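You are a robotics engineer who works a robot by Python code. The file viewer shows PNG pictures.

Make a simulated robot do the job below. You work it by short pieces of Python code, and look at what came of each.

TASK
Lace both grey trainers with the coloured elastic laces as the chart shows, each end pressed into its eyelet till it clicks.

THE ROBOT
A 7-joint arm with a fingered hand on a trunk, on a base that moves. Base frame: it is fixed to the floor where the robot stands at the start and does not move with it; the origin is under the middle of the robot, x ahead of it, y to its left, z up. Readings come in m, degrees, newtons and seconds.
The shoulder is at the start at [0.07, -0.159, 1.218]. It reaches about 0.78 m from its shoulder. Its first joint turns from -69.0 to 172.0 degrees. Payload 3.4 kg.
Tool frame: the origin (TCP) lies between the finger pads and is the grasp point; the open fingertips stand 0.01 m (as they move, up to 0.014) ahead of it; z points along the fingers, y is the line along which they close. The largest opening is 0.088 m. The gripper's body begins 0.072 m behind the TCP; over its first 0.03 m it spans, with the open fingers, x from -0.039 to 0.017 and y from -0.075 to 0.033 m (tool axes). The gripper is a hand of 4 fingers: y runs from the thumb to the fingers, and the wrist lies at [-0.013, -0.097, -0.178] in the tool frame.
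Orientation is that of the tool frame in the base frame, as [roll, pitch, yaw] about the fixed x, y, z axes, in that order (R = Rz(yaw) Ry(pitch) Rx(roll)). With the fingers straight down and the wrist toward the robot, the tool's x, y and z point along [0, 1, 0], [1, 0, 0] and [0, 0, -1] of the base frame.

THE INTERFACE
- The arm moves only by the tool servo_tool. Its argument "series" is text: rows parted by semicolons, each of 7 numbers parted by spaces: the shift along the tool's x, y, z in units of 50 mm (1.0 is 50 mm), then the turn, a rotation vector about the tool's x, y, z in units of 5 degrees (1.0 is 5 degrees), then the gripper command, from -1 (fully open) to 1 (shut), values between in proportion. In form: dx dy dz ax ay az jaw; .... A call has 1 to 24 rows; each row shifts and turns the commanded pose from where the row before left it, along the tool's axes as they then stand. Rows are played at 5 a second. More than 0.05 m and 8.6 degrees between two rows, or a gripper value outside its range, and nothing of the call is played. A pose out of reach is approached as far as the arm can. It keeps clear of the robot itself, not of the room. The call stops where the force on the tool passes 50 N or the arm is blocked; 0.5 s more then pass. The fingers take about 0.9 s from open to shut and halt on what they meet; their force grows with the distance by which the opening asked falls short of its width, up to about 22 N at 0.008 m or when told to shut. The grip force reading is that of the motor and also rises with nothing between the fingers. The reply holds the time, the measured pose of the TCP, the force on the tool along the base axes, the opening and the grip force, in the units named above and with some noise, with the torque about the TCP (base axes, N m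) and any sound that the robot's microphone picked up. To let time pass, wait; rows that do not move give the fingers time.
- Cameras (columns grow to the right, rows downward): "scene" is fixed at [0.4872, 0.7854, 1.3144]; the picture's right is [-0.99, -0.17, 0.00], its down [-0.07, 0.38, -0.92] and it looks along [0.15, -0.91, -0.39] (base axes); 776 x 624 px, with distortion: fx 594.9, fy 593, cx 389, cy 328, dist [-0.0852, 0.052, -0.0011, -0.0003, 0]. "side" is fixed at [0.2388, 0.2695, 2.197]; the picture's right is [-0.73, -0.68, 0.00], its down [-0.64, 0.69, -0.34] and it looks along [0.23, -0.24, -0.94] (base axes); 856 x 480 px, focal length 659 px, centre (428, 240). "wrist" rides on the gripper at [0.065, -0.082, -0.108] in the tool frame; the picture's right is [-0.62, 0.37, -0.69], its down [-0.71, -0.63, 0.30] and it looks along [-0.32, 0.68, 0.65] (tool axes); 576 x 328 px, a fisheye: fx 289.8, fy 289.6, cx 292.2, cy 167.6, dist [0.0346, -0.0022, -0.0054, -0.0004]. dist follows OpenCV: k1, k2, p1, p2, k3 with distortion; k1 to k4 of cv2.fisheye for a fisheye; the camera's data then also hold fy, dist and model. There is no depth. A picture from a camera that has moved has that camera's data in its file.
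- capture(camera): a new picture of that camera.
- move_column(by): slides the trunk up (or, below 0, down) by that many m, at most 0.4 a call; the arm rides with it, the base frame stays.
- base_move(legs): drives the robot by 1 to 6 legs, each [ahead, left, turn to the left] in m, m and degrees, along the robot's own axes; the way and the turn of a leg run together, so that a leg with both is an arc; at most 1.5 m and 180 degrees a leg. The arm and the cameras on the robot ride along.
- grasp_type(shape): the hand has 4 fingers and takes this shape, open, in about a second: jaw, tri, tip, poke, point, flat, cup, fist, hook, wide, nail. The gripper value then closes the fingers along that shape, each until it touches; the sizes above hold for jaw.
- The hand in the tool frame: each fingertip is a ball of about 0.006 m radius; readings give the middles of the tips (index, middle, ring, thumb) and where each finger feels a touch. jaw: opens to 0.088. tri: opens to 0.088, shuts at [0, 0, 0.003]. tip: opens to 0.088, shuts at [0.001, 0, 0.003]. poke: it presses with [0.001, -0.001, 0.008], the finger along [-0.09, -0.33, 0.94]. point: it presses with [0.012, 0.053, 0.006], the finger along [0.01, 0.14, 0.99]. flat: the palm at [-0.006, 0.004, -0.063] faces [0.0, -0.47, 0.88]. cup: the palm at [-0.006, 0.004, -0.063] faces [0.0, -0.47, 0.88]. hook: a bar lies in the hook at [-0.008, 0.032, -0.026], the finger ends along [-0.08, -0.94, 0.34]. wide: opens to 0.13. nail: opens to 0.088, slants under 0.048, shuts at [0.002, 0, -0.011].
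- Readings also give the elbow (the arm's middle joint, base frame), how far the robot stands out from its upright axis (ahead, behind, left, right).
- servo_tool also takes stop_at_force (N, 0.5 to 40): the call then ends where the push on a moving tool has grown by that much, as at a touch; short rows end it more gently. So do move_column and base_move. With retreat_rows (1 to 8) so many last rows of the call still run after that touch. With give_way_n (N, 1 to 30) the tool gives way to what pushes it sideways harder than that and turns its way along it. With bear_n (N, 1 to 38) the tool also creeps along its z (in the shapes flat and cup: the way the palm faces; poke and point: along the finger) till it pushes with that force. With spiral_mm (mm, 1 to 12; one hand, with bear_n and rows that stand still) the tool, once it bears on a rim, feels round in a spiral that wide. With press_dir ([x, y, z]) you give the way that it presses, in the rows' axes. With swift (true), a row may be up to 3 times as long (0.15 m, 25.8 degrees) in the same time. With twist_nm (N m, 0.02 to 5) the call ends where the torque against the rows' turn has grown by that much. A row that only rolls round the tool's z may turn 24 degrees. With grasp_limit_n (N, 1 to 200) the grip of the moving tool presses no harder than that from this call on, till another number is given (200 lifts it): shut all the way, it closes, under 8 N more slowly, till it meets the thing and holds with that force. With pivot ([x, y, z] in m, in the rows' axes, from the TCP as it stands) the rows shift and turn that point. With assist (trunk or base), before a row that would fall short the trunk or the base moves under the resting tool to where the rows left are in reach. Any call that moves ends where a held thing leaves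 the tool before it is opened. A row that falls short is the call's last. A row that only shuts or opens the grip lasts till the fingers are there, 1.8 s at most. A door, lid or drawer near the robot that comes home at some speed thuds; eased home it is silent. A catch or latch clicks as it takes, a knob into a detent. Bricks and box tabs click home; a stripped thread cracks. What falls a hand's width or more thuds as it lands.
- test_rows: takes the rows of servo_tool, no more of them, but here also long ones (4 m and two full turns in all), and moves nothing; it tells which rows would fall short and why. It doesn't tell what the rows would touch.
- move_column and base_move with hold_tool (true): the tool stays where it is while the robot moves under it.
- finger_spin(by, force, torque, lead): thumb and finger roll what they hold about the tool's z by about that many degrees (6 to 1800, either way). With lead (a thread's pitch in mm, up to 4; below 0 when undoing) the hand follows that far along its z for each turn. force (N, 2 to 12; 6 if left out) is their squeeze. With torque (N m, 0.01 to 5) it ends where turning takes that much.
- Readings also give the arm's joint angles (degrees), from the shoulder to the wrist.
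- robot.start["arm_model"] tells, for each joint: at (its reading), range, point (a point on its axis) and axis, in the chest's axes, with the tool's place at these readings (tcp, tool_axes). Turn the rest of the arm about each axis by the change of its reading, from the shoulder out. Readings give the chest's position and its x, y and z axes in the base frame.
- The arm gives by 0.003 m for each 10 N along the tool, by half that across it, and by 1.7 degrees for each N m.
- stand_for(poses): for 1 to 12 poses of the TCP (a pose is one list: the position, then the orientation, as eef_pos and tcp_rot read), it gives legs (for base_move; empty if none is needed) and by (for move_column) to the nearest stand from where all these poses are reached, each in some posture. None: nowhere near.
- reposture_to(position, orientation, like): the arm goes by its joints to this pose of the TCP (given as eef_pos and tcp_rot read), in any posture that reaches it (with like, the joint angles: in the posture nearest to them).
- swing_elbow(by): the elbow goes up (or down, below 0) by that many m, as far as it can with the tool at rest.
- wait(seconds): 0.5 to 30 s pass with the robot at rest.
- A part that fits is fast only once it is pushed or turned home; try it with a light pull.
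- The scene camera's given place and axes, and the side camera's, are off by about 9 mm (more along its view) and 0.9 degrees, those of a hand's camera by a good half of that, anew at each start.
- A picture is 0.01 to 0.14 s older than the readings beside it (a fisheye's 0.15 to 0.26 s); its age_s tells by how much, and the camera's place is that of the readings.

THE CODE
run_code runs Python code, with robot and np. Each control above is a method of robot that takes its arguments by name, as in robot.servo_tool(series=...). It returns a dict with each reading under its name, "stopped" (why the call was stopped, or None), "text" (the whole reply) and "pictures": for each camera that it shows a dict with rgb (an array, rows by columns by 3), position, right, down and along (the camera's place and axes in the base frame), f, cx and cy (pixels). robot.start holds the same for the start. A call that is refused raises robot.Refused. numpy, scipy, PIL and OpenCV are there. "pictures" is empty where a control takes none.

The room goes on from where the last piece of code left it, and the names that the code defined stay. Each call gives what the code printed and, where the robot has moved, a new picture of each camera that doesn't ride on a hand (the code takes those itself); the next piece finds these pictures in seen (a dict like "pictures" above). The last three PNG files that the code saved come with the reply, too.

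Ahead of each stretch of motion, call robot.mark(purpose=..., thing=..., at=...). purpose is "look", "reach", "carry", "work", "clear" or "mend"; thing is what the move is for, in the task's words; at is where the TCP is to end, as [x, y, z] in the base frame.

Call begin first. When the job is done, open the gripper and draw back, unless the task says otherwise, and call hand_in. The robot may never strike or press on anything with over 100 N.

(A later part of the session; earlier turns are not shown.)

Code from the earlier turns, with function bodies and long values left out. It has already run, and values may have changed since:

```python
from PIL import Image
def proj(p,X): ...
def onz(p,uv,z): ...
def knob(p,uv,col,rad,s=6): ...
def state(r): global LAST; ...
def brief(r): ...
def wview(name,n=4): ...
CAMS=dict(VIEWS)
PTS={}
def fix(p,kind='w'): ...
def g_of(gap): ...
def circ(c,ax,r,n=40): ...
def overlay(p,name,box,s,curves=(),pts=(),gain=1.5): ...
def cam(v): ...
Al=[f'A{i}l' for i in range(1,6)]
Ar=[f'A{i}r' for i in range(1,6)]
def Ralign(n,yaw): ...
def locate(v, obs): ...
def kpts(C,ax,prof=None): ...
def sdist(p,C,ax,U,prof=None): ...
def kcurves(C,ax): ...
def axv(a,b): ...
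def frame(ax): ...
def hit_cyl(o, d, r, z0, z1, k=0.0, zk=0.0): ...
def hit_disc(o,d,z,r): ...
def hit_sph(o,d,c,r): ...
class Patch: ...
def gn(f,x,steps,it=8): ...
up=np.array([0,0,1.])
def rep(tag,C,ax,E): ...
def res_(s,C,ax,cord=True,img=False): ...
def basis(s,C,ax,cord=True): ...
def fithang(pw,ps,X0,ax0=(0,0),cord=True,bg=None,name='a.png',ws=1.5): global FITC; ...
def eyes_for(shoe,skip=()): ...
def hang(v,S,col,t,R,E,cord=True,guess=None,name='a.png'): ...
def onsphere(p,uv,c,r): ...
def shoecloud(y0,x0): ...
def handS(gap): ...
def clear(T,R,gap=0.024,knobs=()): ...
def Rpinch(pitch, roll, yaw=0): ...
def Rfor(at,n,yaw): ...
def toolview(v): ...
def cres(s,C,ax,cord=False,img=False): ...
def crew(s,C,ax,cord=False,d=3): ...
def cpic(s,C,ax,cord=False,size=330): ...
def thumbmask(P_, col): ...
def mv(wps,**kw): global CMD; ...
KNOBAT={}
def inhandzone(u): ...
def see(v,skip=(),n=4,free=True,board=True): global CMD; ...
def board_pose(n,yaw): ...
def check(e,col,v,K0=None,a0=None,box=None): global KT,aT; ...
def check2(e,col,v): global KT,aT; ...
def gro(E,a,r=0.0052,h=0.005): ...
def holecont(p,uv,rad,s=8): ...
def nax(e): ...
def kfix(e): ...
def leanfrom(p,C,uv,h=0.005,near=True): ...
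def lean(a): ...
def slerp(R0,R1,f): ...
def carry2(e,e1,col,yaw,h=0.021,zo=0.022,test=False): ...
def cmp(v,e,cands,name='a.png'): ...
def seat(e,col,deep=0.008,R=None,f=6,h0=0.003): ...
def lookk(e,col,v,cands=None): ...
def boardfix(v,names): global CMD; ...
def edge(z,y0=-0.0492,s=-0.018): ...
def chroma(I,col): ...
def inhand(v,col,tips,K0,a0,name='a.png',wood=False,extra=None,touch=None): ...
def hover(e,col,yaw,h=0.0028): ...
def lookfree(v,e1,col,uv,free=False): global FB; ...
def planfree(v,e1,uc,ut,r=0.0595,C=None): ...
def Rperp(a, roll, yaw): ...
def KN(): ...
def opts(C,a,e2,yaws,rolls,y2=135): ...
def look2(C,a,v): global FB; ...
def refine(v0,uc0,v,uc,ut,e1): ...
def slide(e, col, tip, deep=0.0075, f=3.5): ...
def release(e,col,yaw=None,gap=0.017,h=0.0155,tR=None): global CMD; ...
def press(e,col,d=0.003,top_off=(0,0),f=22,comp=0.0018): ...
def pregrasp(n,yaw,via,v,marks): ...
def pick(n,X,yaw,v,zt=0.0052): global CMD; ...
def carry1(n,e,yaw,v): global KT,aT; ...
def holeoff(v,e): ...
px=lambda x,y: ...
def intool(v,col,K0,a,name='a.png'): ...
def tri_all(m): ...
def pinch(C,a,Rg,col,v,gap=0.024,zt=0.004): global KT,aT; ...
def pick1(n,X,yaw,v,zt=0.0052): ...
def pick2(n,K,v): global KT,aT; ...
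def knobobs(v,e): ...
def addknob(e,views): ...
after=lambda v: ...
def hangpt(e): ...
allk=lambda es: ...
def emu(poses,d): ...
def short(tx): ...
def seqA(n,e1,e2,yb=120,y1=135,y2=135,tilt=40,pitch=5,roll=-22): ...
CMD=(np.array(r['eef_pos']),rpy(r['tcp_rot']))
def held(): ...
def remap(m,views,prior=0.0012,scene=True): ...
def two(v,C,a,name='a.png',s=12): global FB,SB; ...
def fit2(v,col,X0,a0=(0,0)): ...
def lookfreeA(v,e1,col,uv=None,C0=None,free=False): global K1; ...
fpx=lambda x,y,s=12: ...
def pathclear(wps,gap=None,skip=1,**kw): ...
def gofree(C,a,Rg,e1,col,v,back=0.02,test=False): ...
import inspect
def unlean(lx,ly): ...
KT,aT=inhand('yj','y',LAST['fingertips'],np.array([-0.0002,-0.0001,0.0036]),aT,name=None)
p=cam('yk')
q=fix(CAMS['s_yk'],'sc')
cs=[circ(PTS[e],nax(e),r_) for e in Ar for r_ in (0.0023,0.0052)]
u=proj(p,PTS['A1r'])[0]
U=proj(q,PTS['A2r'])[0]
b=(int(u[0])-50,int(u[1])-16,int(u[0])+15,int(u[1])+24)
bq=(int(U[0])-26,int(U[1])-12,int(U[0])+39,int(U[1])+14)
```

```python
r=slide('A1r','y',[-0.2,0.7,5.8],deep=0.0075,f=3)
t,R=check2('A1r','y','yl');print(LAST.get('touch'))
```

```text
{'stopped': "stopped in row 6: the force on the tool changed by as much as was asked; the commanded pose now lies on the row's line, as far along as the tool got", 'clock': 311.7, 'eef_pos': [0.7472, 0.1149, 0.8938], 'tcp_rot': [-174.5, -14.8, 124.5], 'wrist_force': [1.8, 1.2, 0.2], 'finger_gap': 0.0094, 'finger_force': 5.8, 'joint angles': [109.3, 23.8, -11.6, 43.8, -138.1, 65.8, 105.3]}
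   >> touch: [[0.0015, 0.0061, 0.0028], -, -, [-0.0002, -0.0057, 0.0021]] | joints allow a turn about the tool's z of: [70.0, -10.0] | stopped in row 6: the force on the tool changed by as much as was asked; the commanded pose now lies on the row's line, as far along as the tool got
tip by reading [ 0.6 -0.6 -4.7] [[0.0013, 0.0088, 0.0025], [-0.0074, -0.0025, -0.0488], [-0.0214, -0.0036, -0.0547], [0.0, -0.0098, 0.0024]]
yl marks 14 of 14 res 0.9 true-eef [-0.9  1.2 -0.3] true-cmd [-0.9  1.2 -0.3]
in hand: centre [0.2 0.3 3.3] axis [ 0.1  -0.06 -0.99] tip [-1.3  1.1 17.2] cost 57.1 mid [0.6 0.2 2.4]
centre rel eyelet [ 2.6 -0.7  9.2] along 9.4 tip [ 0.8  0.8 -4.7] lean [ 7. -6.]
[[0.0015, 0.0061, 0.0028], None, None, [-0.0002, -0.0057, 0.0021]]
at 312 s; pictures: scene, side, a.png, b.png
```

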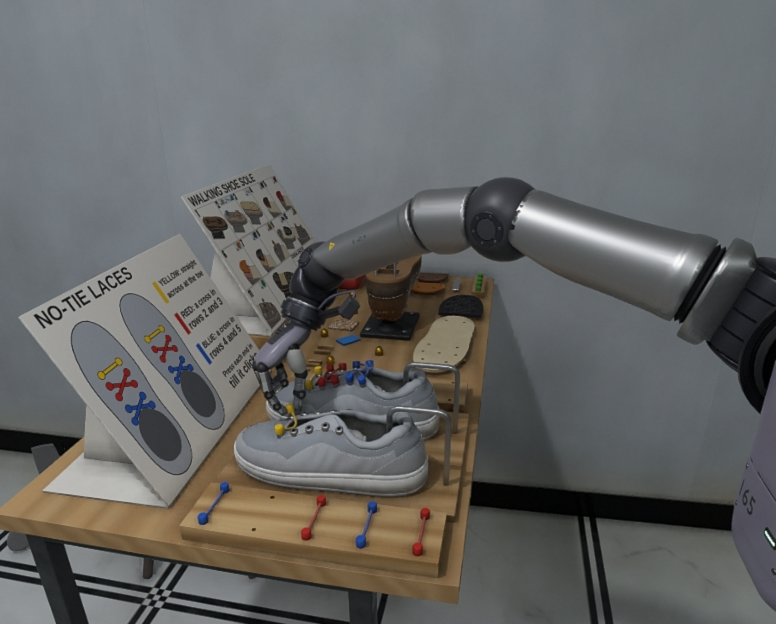

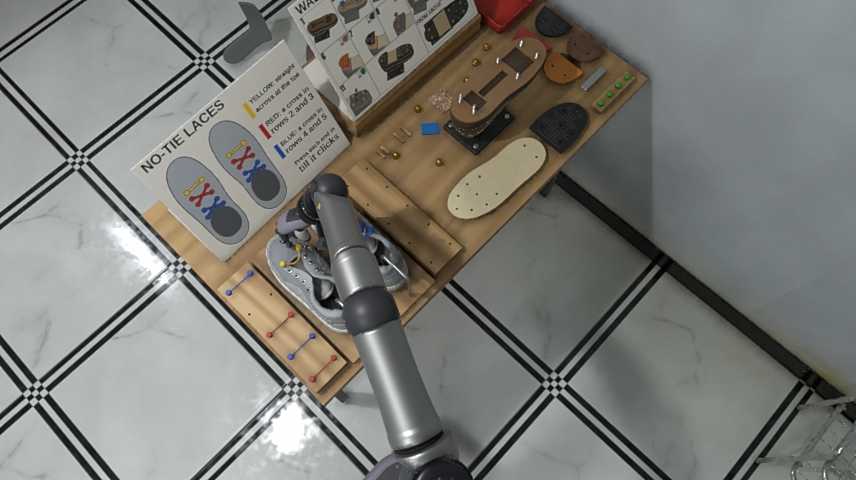

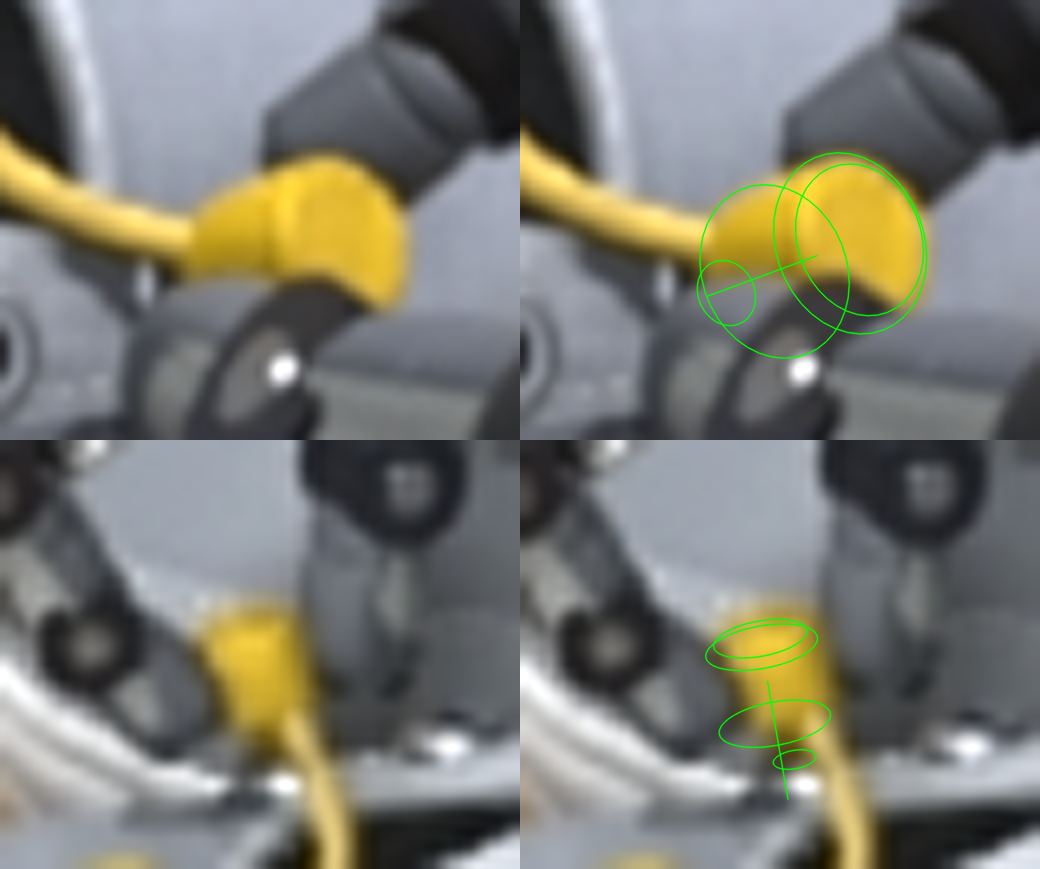

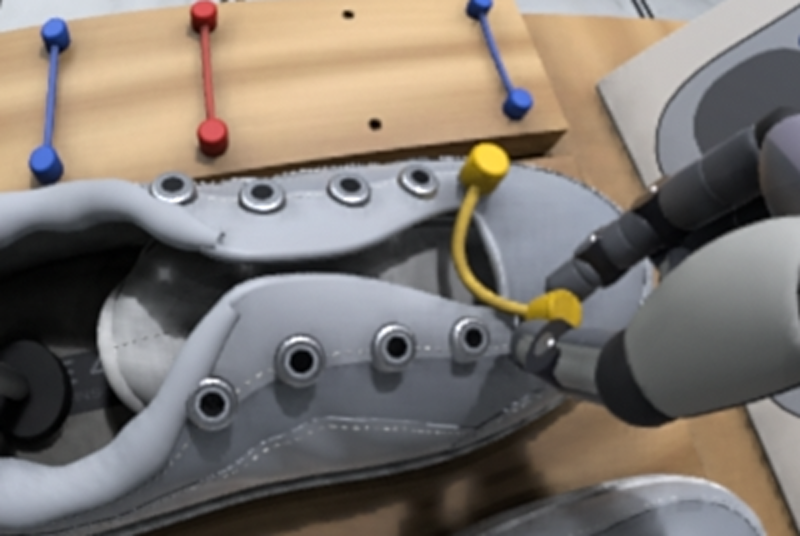

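```python
release('A1r','y',125,tR=(t,R))
lookk('A1r','y','ym')
```

```text
{'stopped': None, 'clock': 313.1, 'eef_pos': [0.7445, 0.1159, 0.893], 'tcp_rot': [-174.5, -14.7, 124.5], 'wrist_force': [0.8, 0.0, 0.1], 'finger_gap': 0.0156, 'finger_force': 0.0, 'joint angles': [109.4, 23.8, -11.6, 43.8, -138.2, 65.8, 105.3]}
   >> joints allow a turn about the tool's z of: [70.0, -10.0]
{'stopped': None, 'clock': 314.5, 'eef_pos': [0.7447, 0.1134, 0.9123], 'tcp_rot': [-177.8, -6.4, 124.5], 'wrist_force': [0.1, 0.5, 0.5], 'finger_gap': 0.01, 'finger_force': 0.0, 'joint angles': [120.7, 22.8, -12.9, 60.5, -137.0, 52.6, 96.0]}
   >> joints allow a turn about the tool's z of: [70.0, -30.0]
{'stopped': None, 'clock': 315.5, 'eef_pos': [0.7447, 0.1134, 0.9122], 'tcp_rot': [-177.8, -6.5, 124.5], 'wrist_force': [-0.1, 0.1, 0.3], 'finger_gap': 0.0, 'finger_force': 6.0, 'joint angles': [120.6, 22.8, -12.9, 60.4, -137.0, 52.7, 96.0]}
   >> mean force: [-0.26, 0.14, 0.05] | joints allow a turn about the tool's z of: [70.0, -30.0]
[[0.0017, 0.0022, 0.0027], [-0.0064, -0.0038, -0.0422], [-0.0209, -0.0059, -0.0495], [-0.0006, -0.0057, 0.0027]]
ym marks 13 of 13 res 0.86 true-eef [ 1.   1.2 -1.6] true-cmd [-1.1 -0.9  0.2]
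at 318 s; pictures: scene, side, b.png, a.png
```

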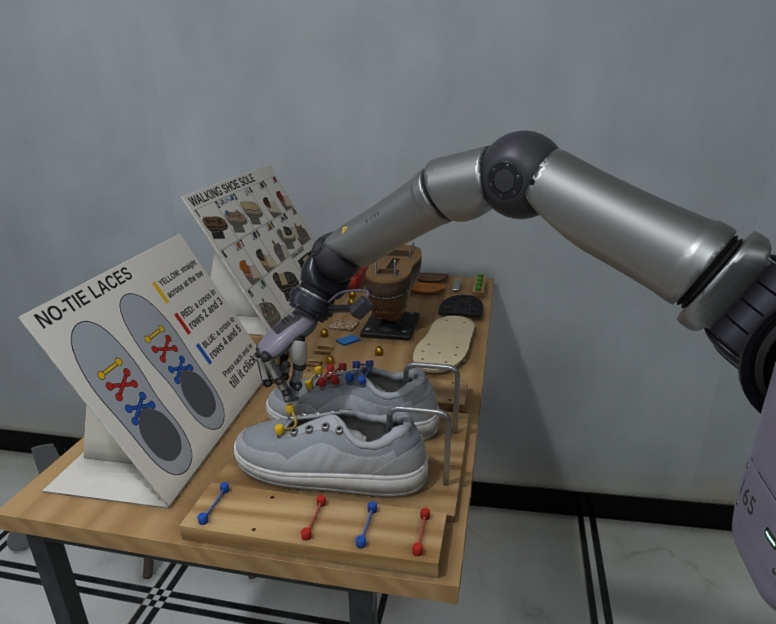

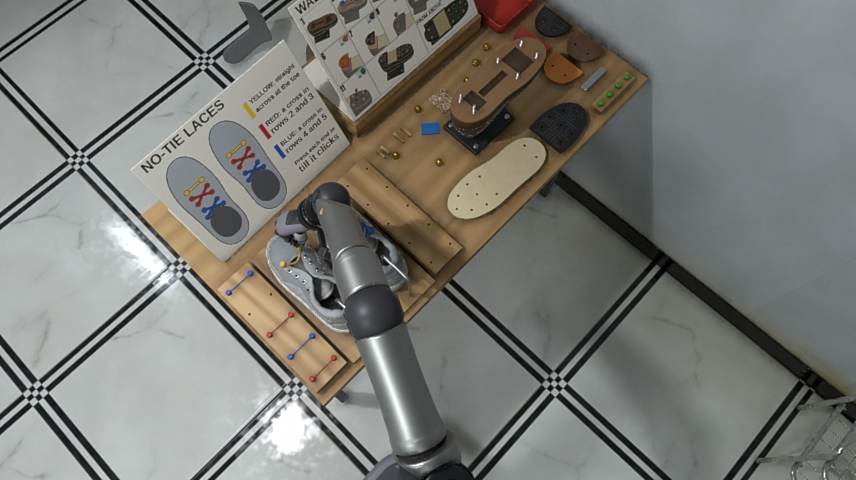

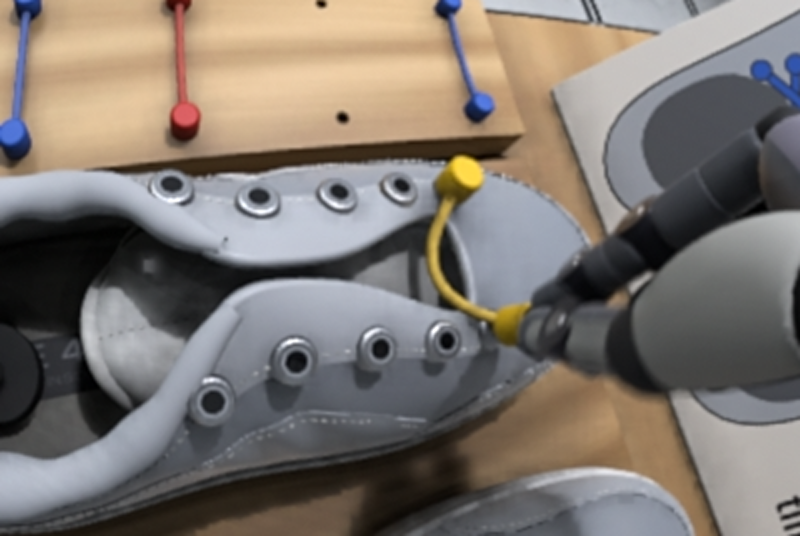

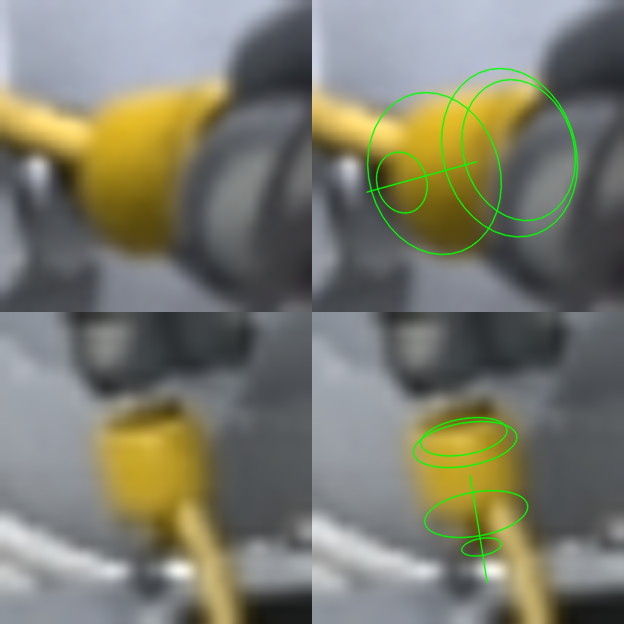

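```python
lookk('A1r','y','ym',cands=[(0.5,-1.5,9.8),(1,-3,9.8),(0.5,-2,10.5)])
```

```text
at 318 s; pictures: a.png
```

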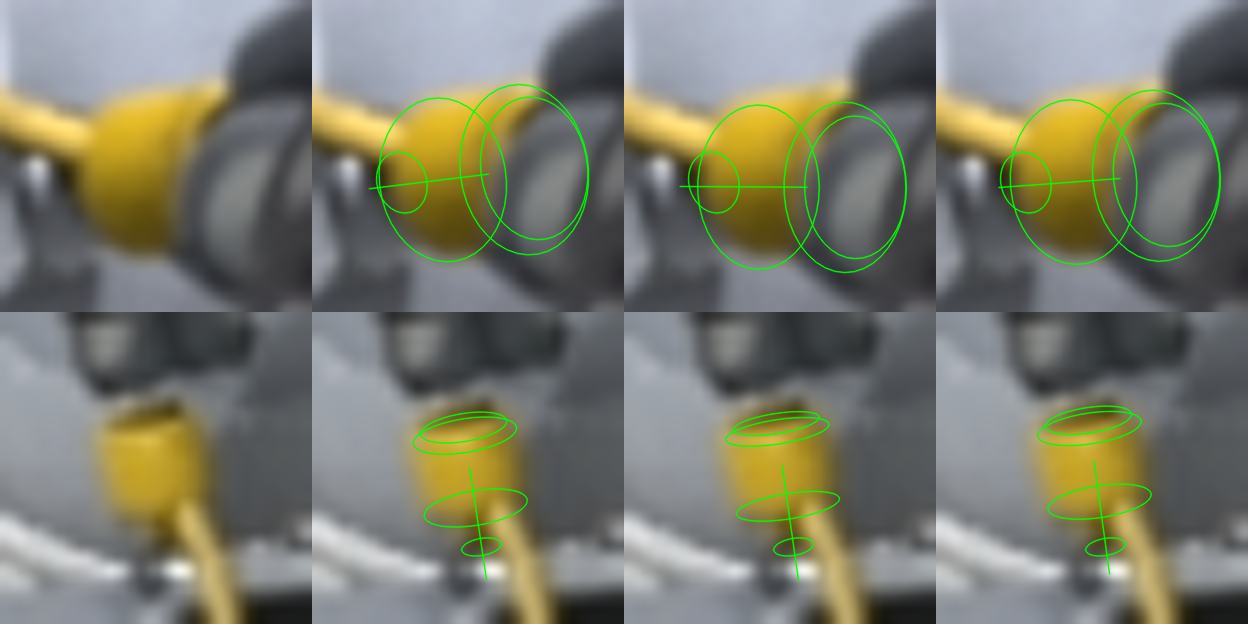

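```python
r=press('A1r','y',top_off=(0.7,-1.2),d=0.003,comp=0.0015);print('snap' in r['text'])
```

```text
{'stopped': None, 'clock': 319.9, 'eef_pos': [0.7452, 0.1173, 0.9007], 'tcp_rot': [-178.3, -6.4, 124.6], 'wrist_force': [0.1, 0.8, 11.4], 'finger_gap': 0.0, 'finger_force': 4.9, 'joint angles': [119.2, 23.0, -12.2, 60.6, -135.8, 51.3, 94.4]}
   >> touch: [-, -, -, [-0.0006, -0.0008, 0.0057]] | joints allow a turn about the tool's z of: [70.0, -30.0] | heard: snap
TCP above eyelet 19.6 [[0.0013, 0.0045, 0.0044], [-0.0074, -0.0026, -0.0474], [-0.0208, -0.0047, -0.0532], [-0.0024, -0.0034, 0.0027]]
True
at 320 s; pictures: scene, side
```

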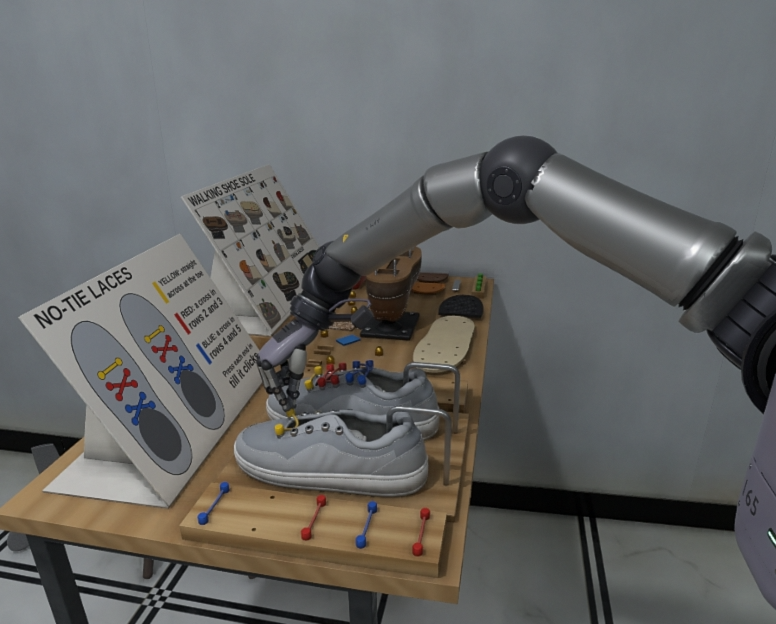

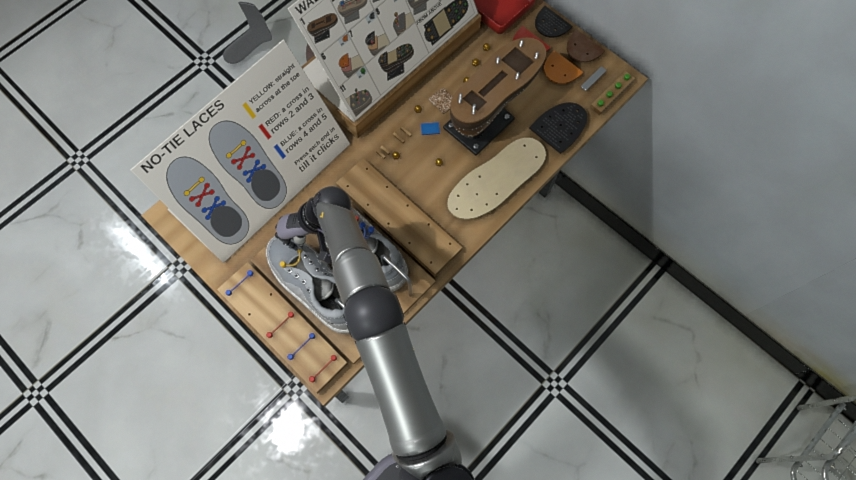

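```python
print({k:PTS[k].round(4) for k in PTS if k[0]=='L'})
print(KNOBAT)
T,R=CMD;e='A1r';Tb,Rb=board_pose('L20',120);print(Tb)
via=[(T+nax(e)*0.021,R,1.0),(np.r_[0.5*(T[:2]+Tb[:2]),0.93],slerp(R,Rb,0.7),g_of(0.015))]
wps=via+[(Tb+[0,0,0.045],Rb,g_of(0.024)),(Tb+[0,0,0.02],Rb,g_of(0.024))]
print(pathclear(wps,skip=3),short(mv(wps+[(Tb,Rb,0.5)],v=0.026,blend=0.018,test=True)['text']),clear(Tb,Rb,0.024))
```

```text
{'L00': array([0.8056, 0.2809, 0.8272]), 'L01': array([0.8042, 0.2205, 0.8272]), 'L10': array([0.7396, 0.2816, 0.8266]), 'L11': array([0.7382, 0.2214, 0.8276]), 'L20': array([0.6736, 0.2835, 0.8271]), 'L21': array([0.6725, 0.2224, 0.8274]), 'L30': array([0.6079, 0.2846, 0.8271]), 'L31': array([0.6068, 0.2242, 0.8272]), 'L40': array([0.5419, 0.286 , 0.8271]), 'L41': array([0.5407, 0.2248, 0.8274])}
{'B2l': 1}
[0.6746 0.2838 0.8314]
{'itip': 6, 'ttip': 6} ok {'itip': 1, 'idip': 12, 'ipip': 35, 'imcp': 74, 'ttip': 1, 'tip': 14, 'tmcp': 41, 'tbase': 65, 'mid': 43, 'ring': 50, 'midk': 35, 'ringk': 40, 'palm': 69, 'palm2': 70, 'cuff': 64, 'wrist': 68, 'cam': 103}
at 320 s; pictures: scene, side
```

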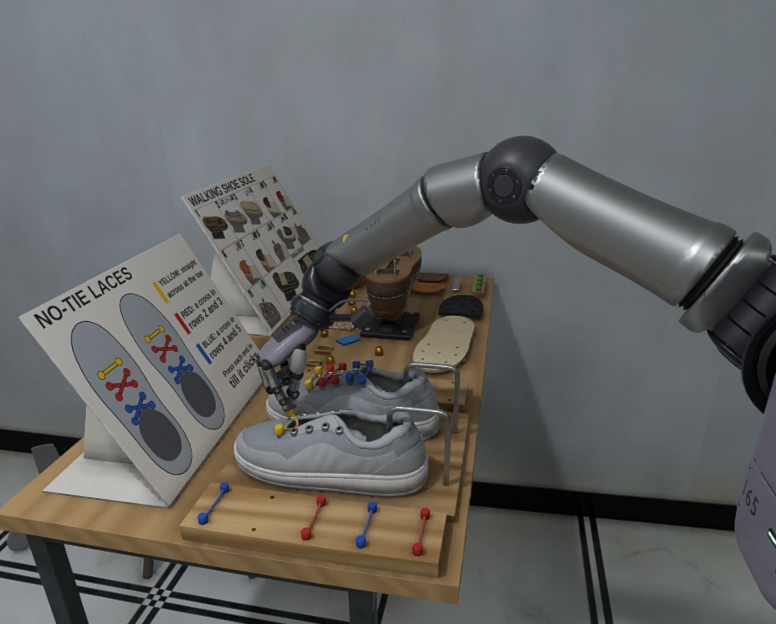

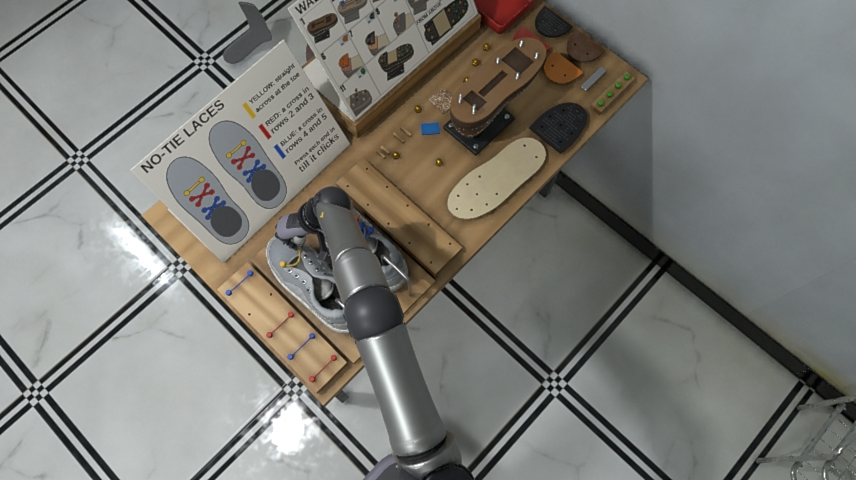

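```python
X=pregrasp('L20',120,via,'ra',['L00','L01','L21','L20'])
```

```text
{'stopped': None, 'clock': 323.0, 'eef_pos': [0.6736, 0.2838, 0.8526], 'tcp_rot': [179.7, 0.2, 120.1], 'wrist_force': [0.2, -0.1, 0.2], 'finger_gap': 0.0231, 'finger_force': 0.0, 'joint angles': [129.0, 31.7, 16.4, 106.7, -126.1, -5.0, 72.9]}
   >> joints allow a turn about the tool's z of: [200.0, -180.0]
ra marks 0 of 1 res None true-eef [ 0.2 -0.6  0.3] true-cmd [-0.8 -0.5  1.5]
L00 [-12.5   3.1] 1.56
L01 [ 28.5 -25.3] 0.74
L21 [-1.7  0.7] 0.99
L20 [-1.7  0.9] 0.96
res [[11.3, -2.5], [-29.7, 25.9], [0.1, -0.1], [-0.1, 0.1]] true-eef [ 0.8 -0.4  1.5]
knob seen vs map [0.1 0.  0. ] 11.12
at 323 s; pictures: scene, side, a.png, b.png
```

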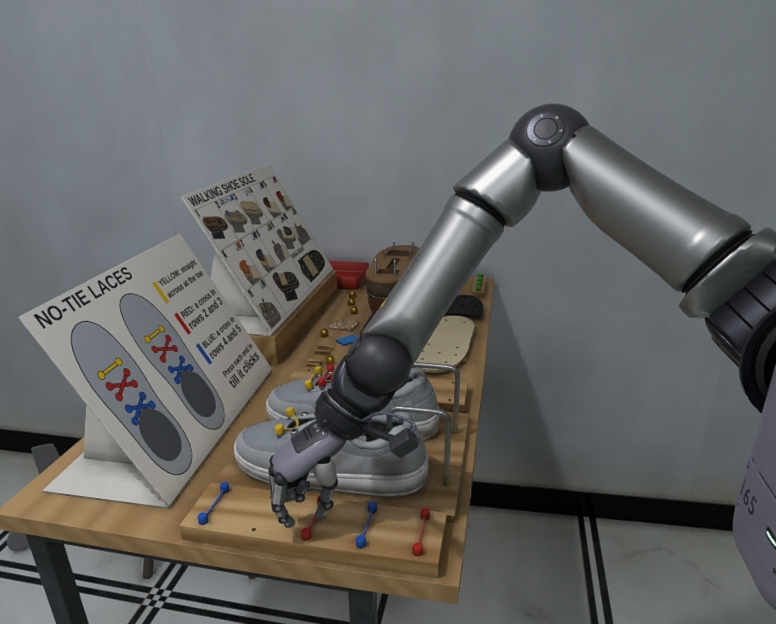

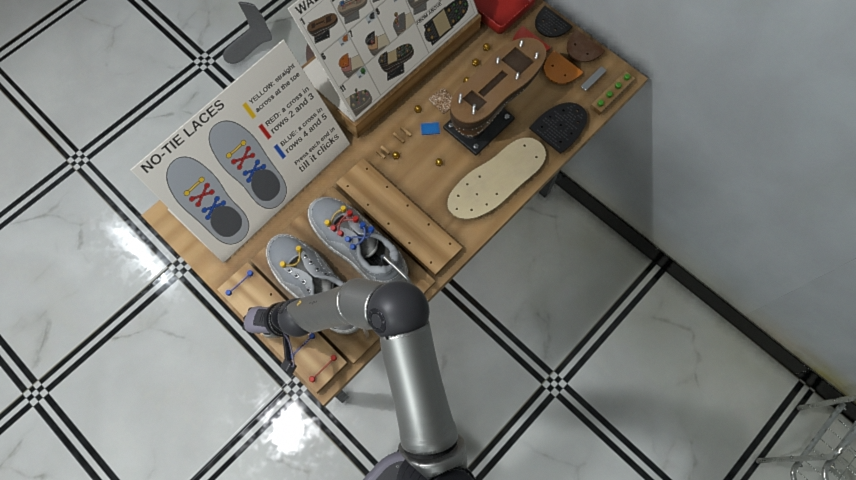

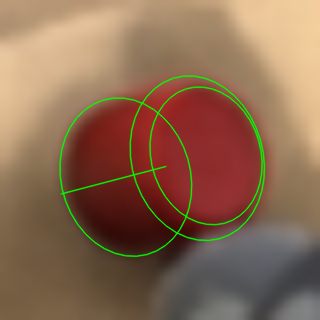

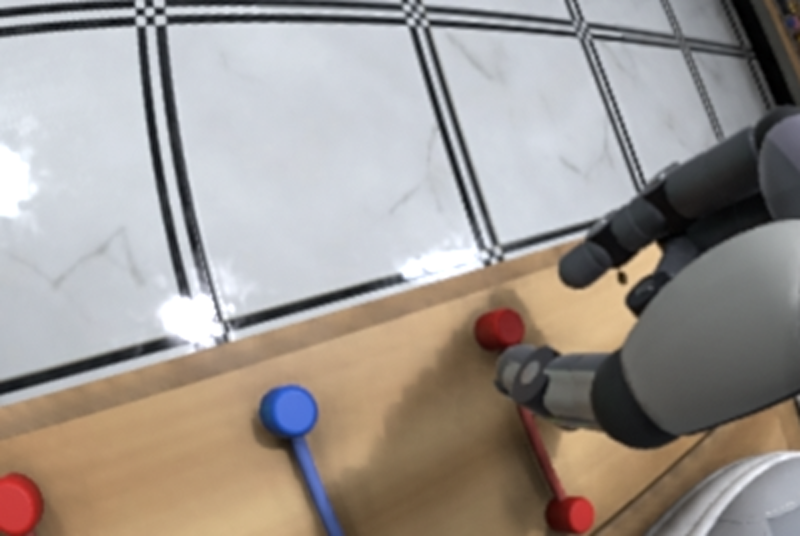

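```python
t,R=boardfix('ra',['L20','L21','L30'])
p=cam('ra');u=proj(p,PTS['L20'])[0];k=knob(p,u,'r',11);X=onz(p,k[0],PTS['L20'][2]);print((X-PTS['L20'])*1000)
K=pick1('L20',X,120,'rb');print(LAST.get('touch'))
```

```text
L20 [ 0.1 -0.1] 0.96
L21 [-0.1  0.1] 1.0
L30 [-0.5  0.1] 0.99
res [[-0.1, 0.0], [0.1, 0.1], [0.1, -0.1]] true-eef [ 1.1 -0.4  1. ]
[ 0.068  -0.0206  0.    ]
{'stopped': None, 'clock': 324.4, 'eef_pos': [0.6746, 0.2835, 0.8324], 'tcp_rot': [179.8, 0.2, 120.0], 'wrist_force': [0.6, 0.3, 1.5], 'finger_gap': 0.0223, 'finger_force': 0.1, 'joint angles': [123.7, 35.0, 20.5, 105.1, -128.8, -7.9, 71.6]}
   >> touch: [-, -, -, [0.0031, -0.0209, 0.0097]] | joints allow a turn about the tool's z of: [170.0, -180.0]
[[0.0004, 0.017, 0.003], [-0.0066, -0.0041, -0.0397], [-0.0206, -0.0061, -0.0472], [0.0006, -0.0178, 0.0036]]
knob in tool [ 1.1 -1.8  5.4]
[None, None, None, [0.0031, -0.0209, 0.0097]]
at 324 s; pictures: scene, side, c.png
```

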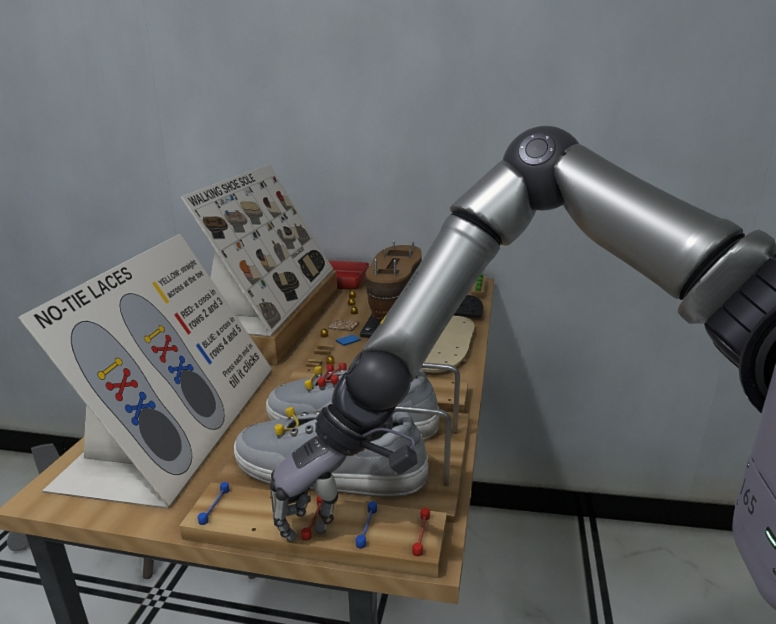

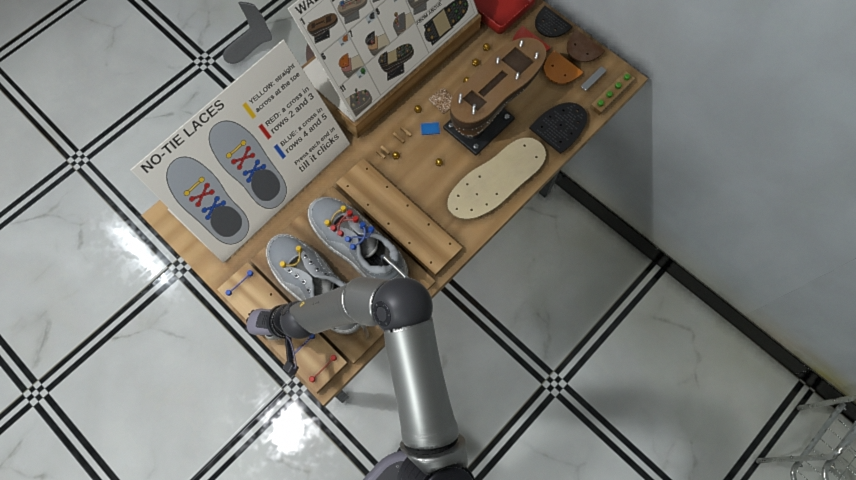

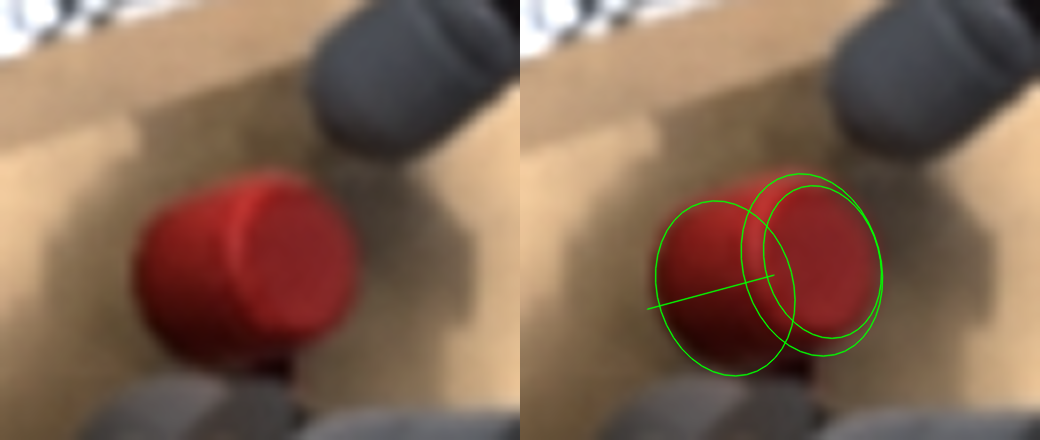

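```python
pick2('L20',np.array([0.0012,-0.0017,0.005]),'rc');print(LAST.get('touch'))
```

```text
{'stopped': None, 'clock': 325.2, 'eef_pos': [0.6728, 0.2846, 0.8327], 'tcp_rot': [179.9, 0.2, 120.1], 'wrist_force': [-0.9, -0.8, 1.6], 'finger_gap': 0.0066, 'finger_force': 2.9, 'joint angles': [123.8, 35.2, 20.6, 105.5, -128.9, -8.3, 71.6]}
   >> touch: [[0.0013, 0.0069, 0.0048], -, -, [0.0017, -0.0088, 0.0064]] | joints allow a turn about the tool's z of: [170.0, -180.0]
[[0.0007, 0.0109, 0.0041], [-0.0066, -0.0041, -0.0397], [-0.0206, -0.0061, -0.0472], [0.0008, -0.0118, 0.0031]] dx 0.0009
in hand: centre [-0.6 -0.5  4.6] axis [ 0.08 -0.11 -0.99] tip [-1.8  1.1 18.4] cost 60.5 mid [ 0.8 -0.4  3.6]
[[0.0013, 0.0069, 0.0048], None, None, [0.0017, -0.0088, 0.0064]]
at 325 s; pictures: scene, side, c.png
```

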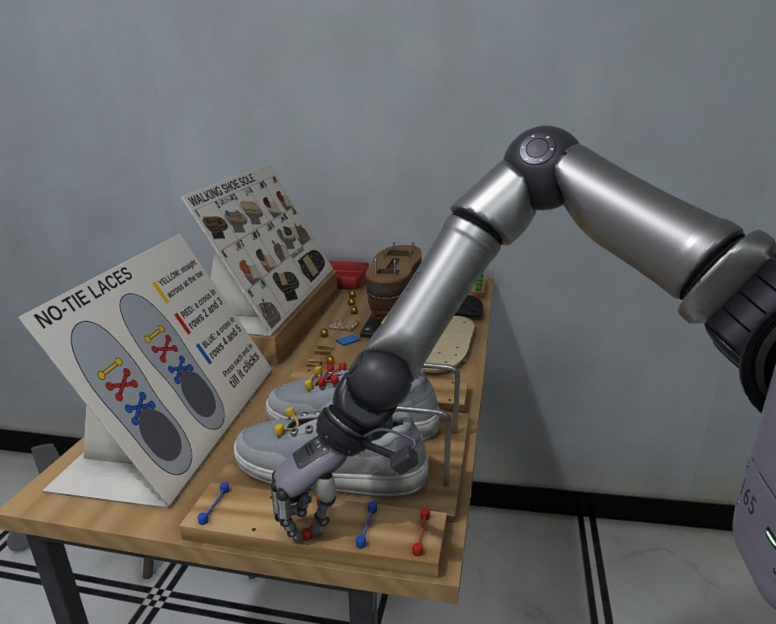

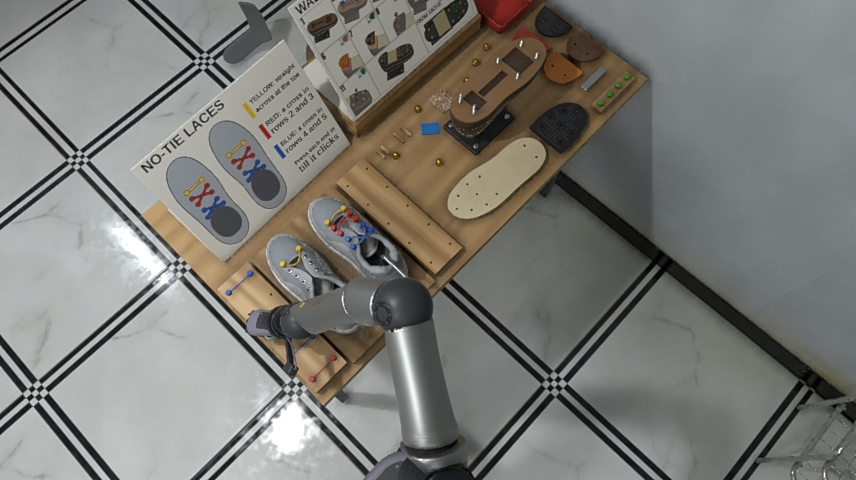

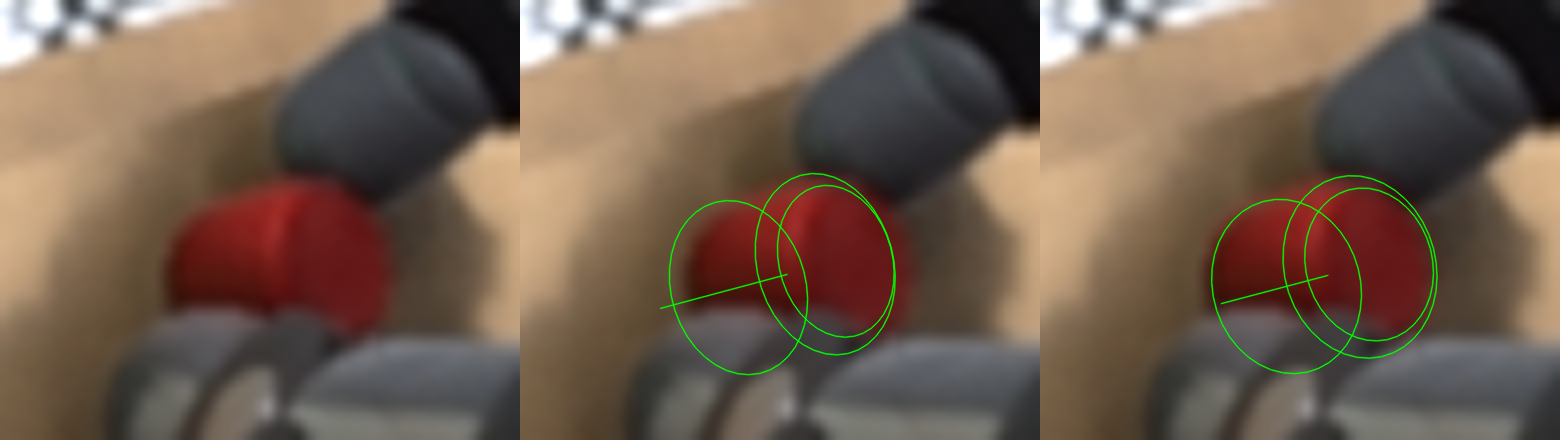

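```python
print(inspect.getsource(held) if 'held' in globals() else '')
r=robot.wait(seconds=0.5);brief(r);LAST=r
print(r['fingertips'],r.get('touch'))
wview('rd',4);KT,aT=inhand('rd','r',r['fingertips'],np.array([0.0003,-0.001,0.005]),-up,name=None)
pt=toolview('rd');Image.fromarray(np.hstack([overlay(pt,None,(240,185,305,240),8,cs,gain=1.5) for cs in ([],kcurves(np.array([0.0003,-0.001,0.0045]),-up),kcurves(KT,aT))])).save('c.png')
```

```text
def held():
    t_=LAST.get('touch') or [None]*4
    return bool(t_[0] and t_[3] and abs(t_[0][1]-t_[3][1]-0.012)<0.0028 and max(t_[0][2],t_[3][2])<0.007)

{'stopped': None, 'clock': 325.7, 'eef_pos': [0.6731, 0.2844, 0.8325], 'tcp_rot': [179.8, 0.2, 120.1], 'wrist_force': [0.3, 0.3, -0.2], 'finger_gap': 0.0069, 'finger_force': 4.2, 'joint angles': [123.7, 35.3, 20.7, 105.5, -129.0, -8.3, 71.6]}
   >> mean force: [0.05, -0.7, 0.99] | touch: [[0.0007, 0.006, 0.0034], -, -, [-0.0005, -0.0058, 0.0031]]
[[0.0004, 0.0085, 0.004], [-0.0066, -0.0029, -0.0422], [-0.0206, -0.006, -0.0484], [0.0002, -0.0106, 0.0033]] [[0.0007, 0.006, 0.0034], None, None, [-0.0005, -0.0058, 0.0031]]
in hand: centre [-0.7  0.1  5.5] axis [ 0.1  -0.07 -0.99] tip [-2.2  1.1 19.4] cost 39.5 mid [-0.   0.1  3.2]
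at 326 s; pictures: scene, side, c.png
```

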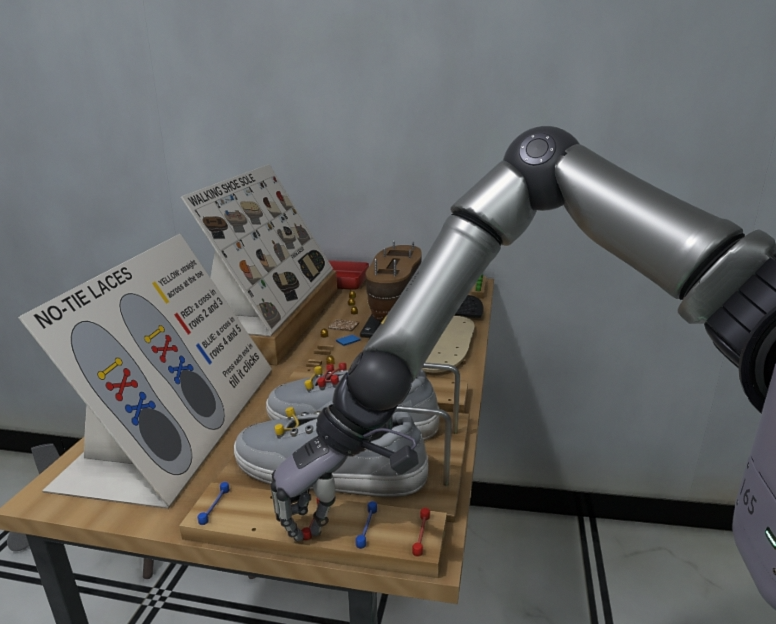

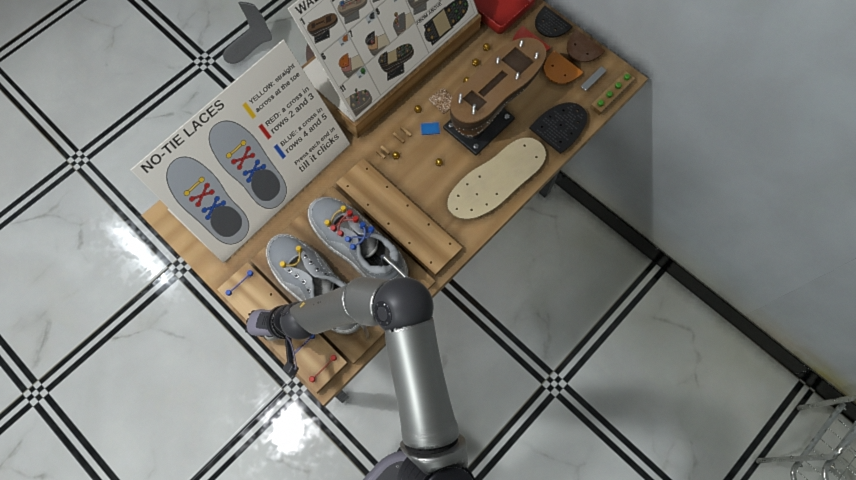

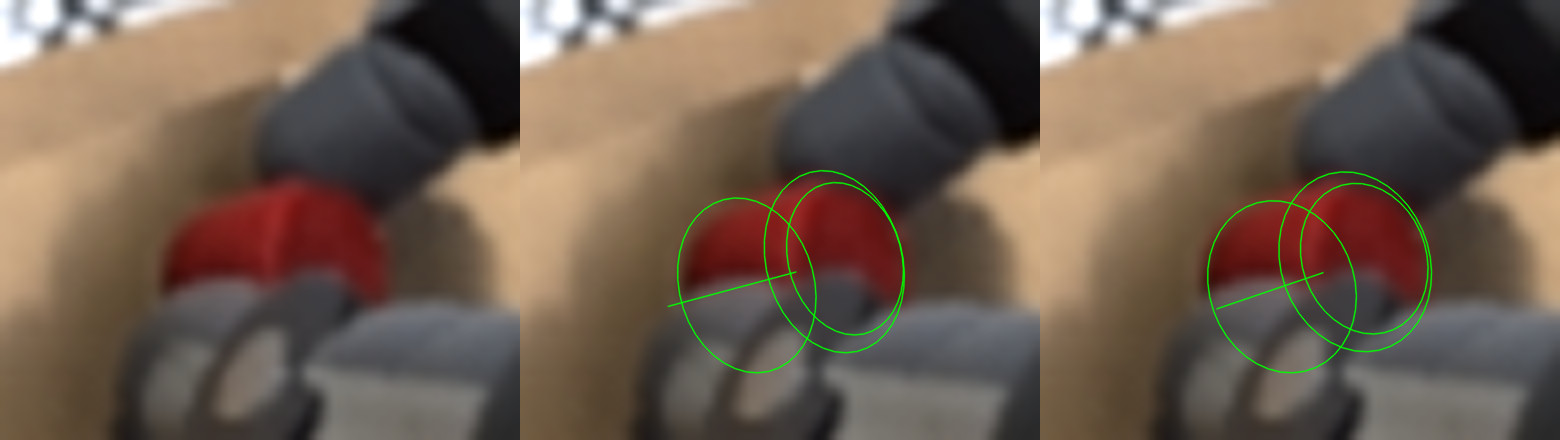

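```python
r=carry1('L20','A2l',122,'re')
KT=np.array([0.0,-0.0004,0.005])
t,R=check('A2l','r','re');holeoff('re','A2l');print(LAST.get('touch'),held())
```

```text
{'stopped': None, 'clock': 329.4, 'eef_pos': [0.7259, 0.1688, 0.9109], 'tcp_rot': [-171.0, 6.3, 122.4], 'wrist_force': [0.2, -0.6, 0.0], 'finger_gap': 0.0072, 'finger_force': 3.3, 'joint angles': [131.7, 7.7, -15.1, 84.8, -132.7, 31.0, 93.6]}
   >> touch: [[0.0002, 0.0056, 0.0031], -, -, [-0.0013, -0.0065, 0.0035]] | joints allow a turn about the tool's z of: [40.0, -70.0]
[[0.0011, 0.0087, 0.0023], [-0.007, -0.0032, -0.0449], [-0.0213, -0.005, -0.0521], [0.0001, -0.0108, 0.0032]]
re marks 7 of 8 res 0.51 true-eef [ 0.1 -0.3 -0.8] true-cmd [-0.6  0.3 -2.5]
in hand: centre [-0.8 -0.5  5.8] axis [-0.12 -0.04 -0.99] tip [ 0.9  0.  19.7] cost 62.1 mid [-1.2 -0.4  3.3]
centre rel eyelet [ 1.6  3.5 16.5] tip [0.2 2.8 2.6] lean [6. 3.]
hole px [2.7 3.7] contrast 9 off mm [ 0.6 -2.4  1. ]
[[0.0002, 0.0056, 0.0031], None, None, [-0.0013, -0.0065, 0.0035]] True
at 330 s; pictures: scene, side, a.png, b.png
```

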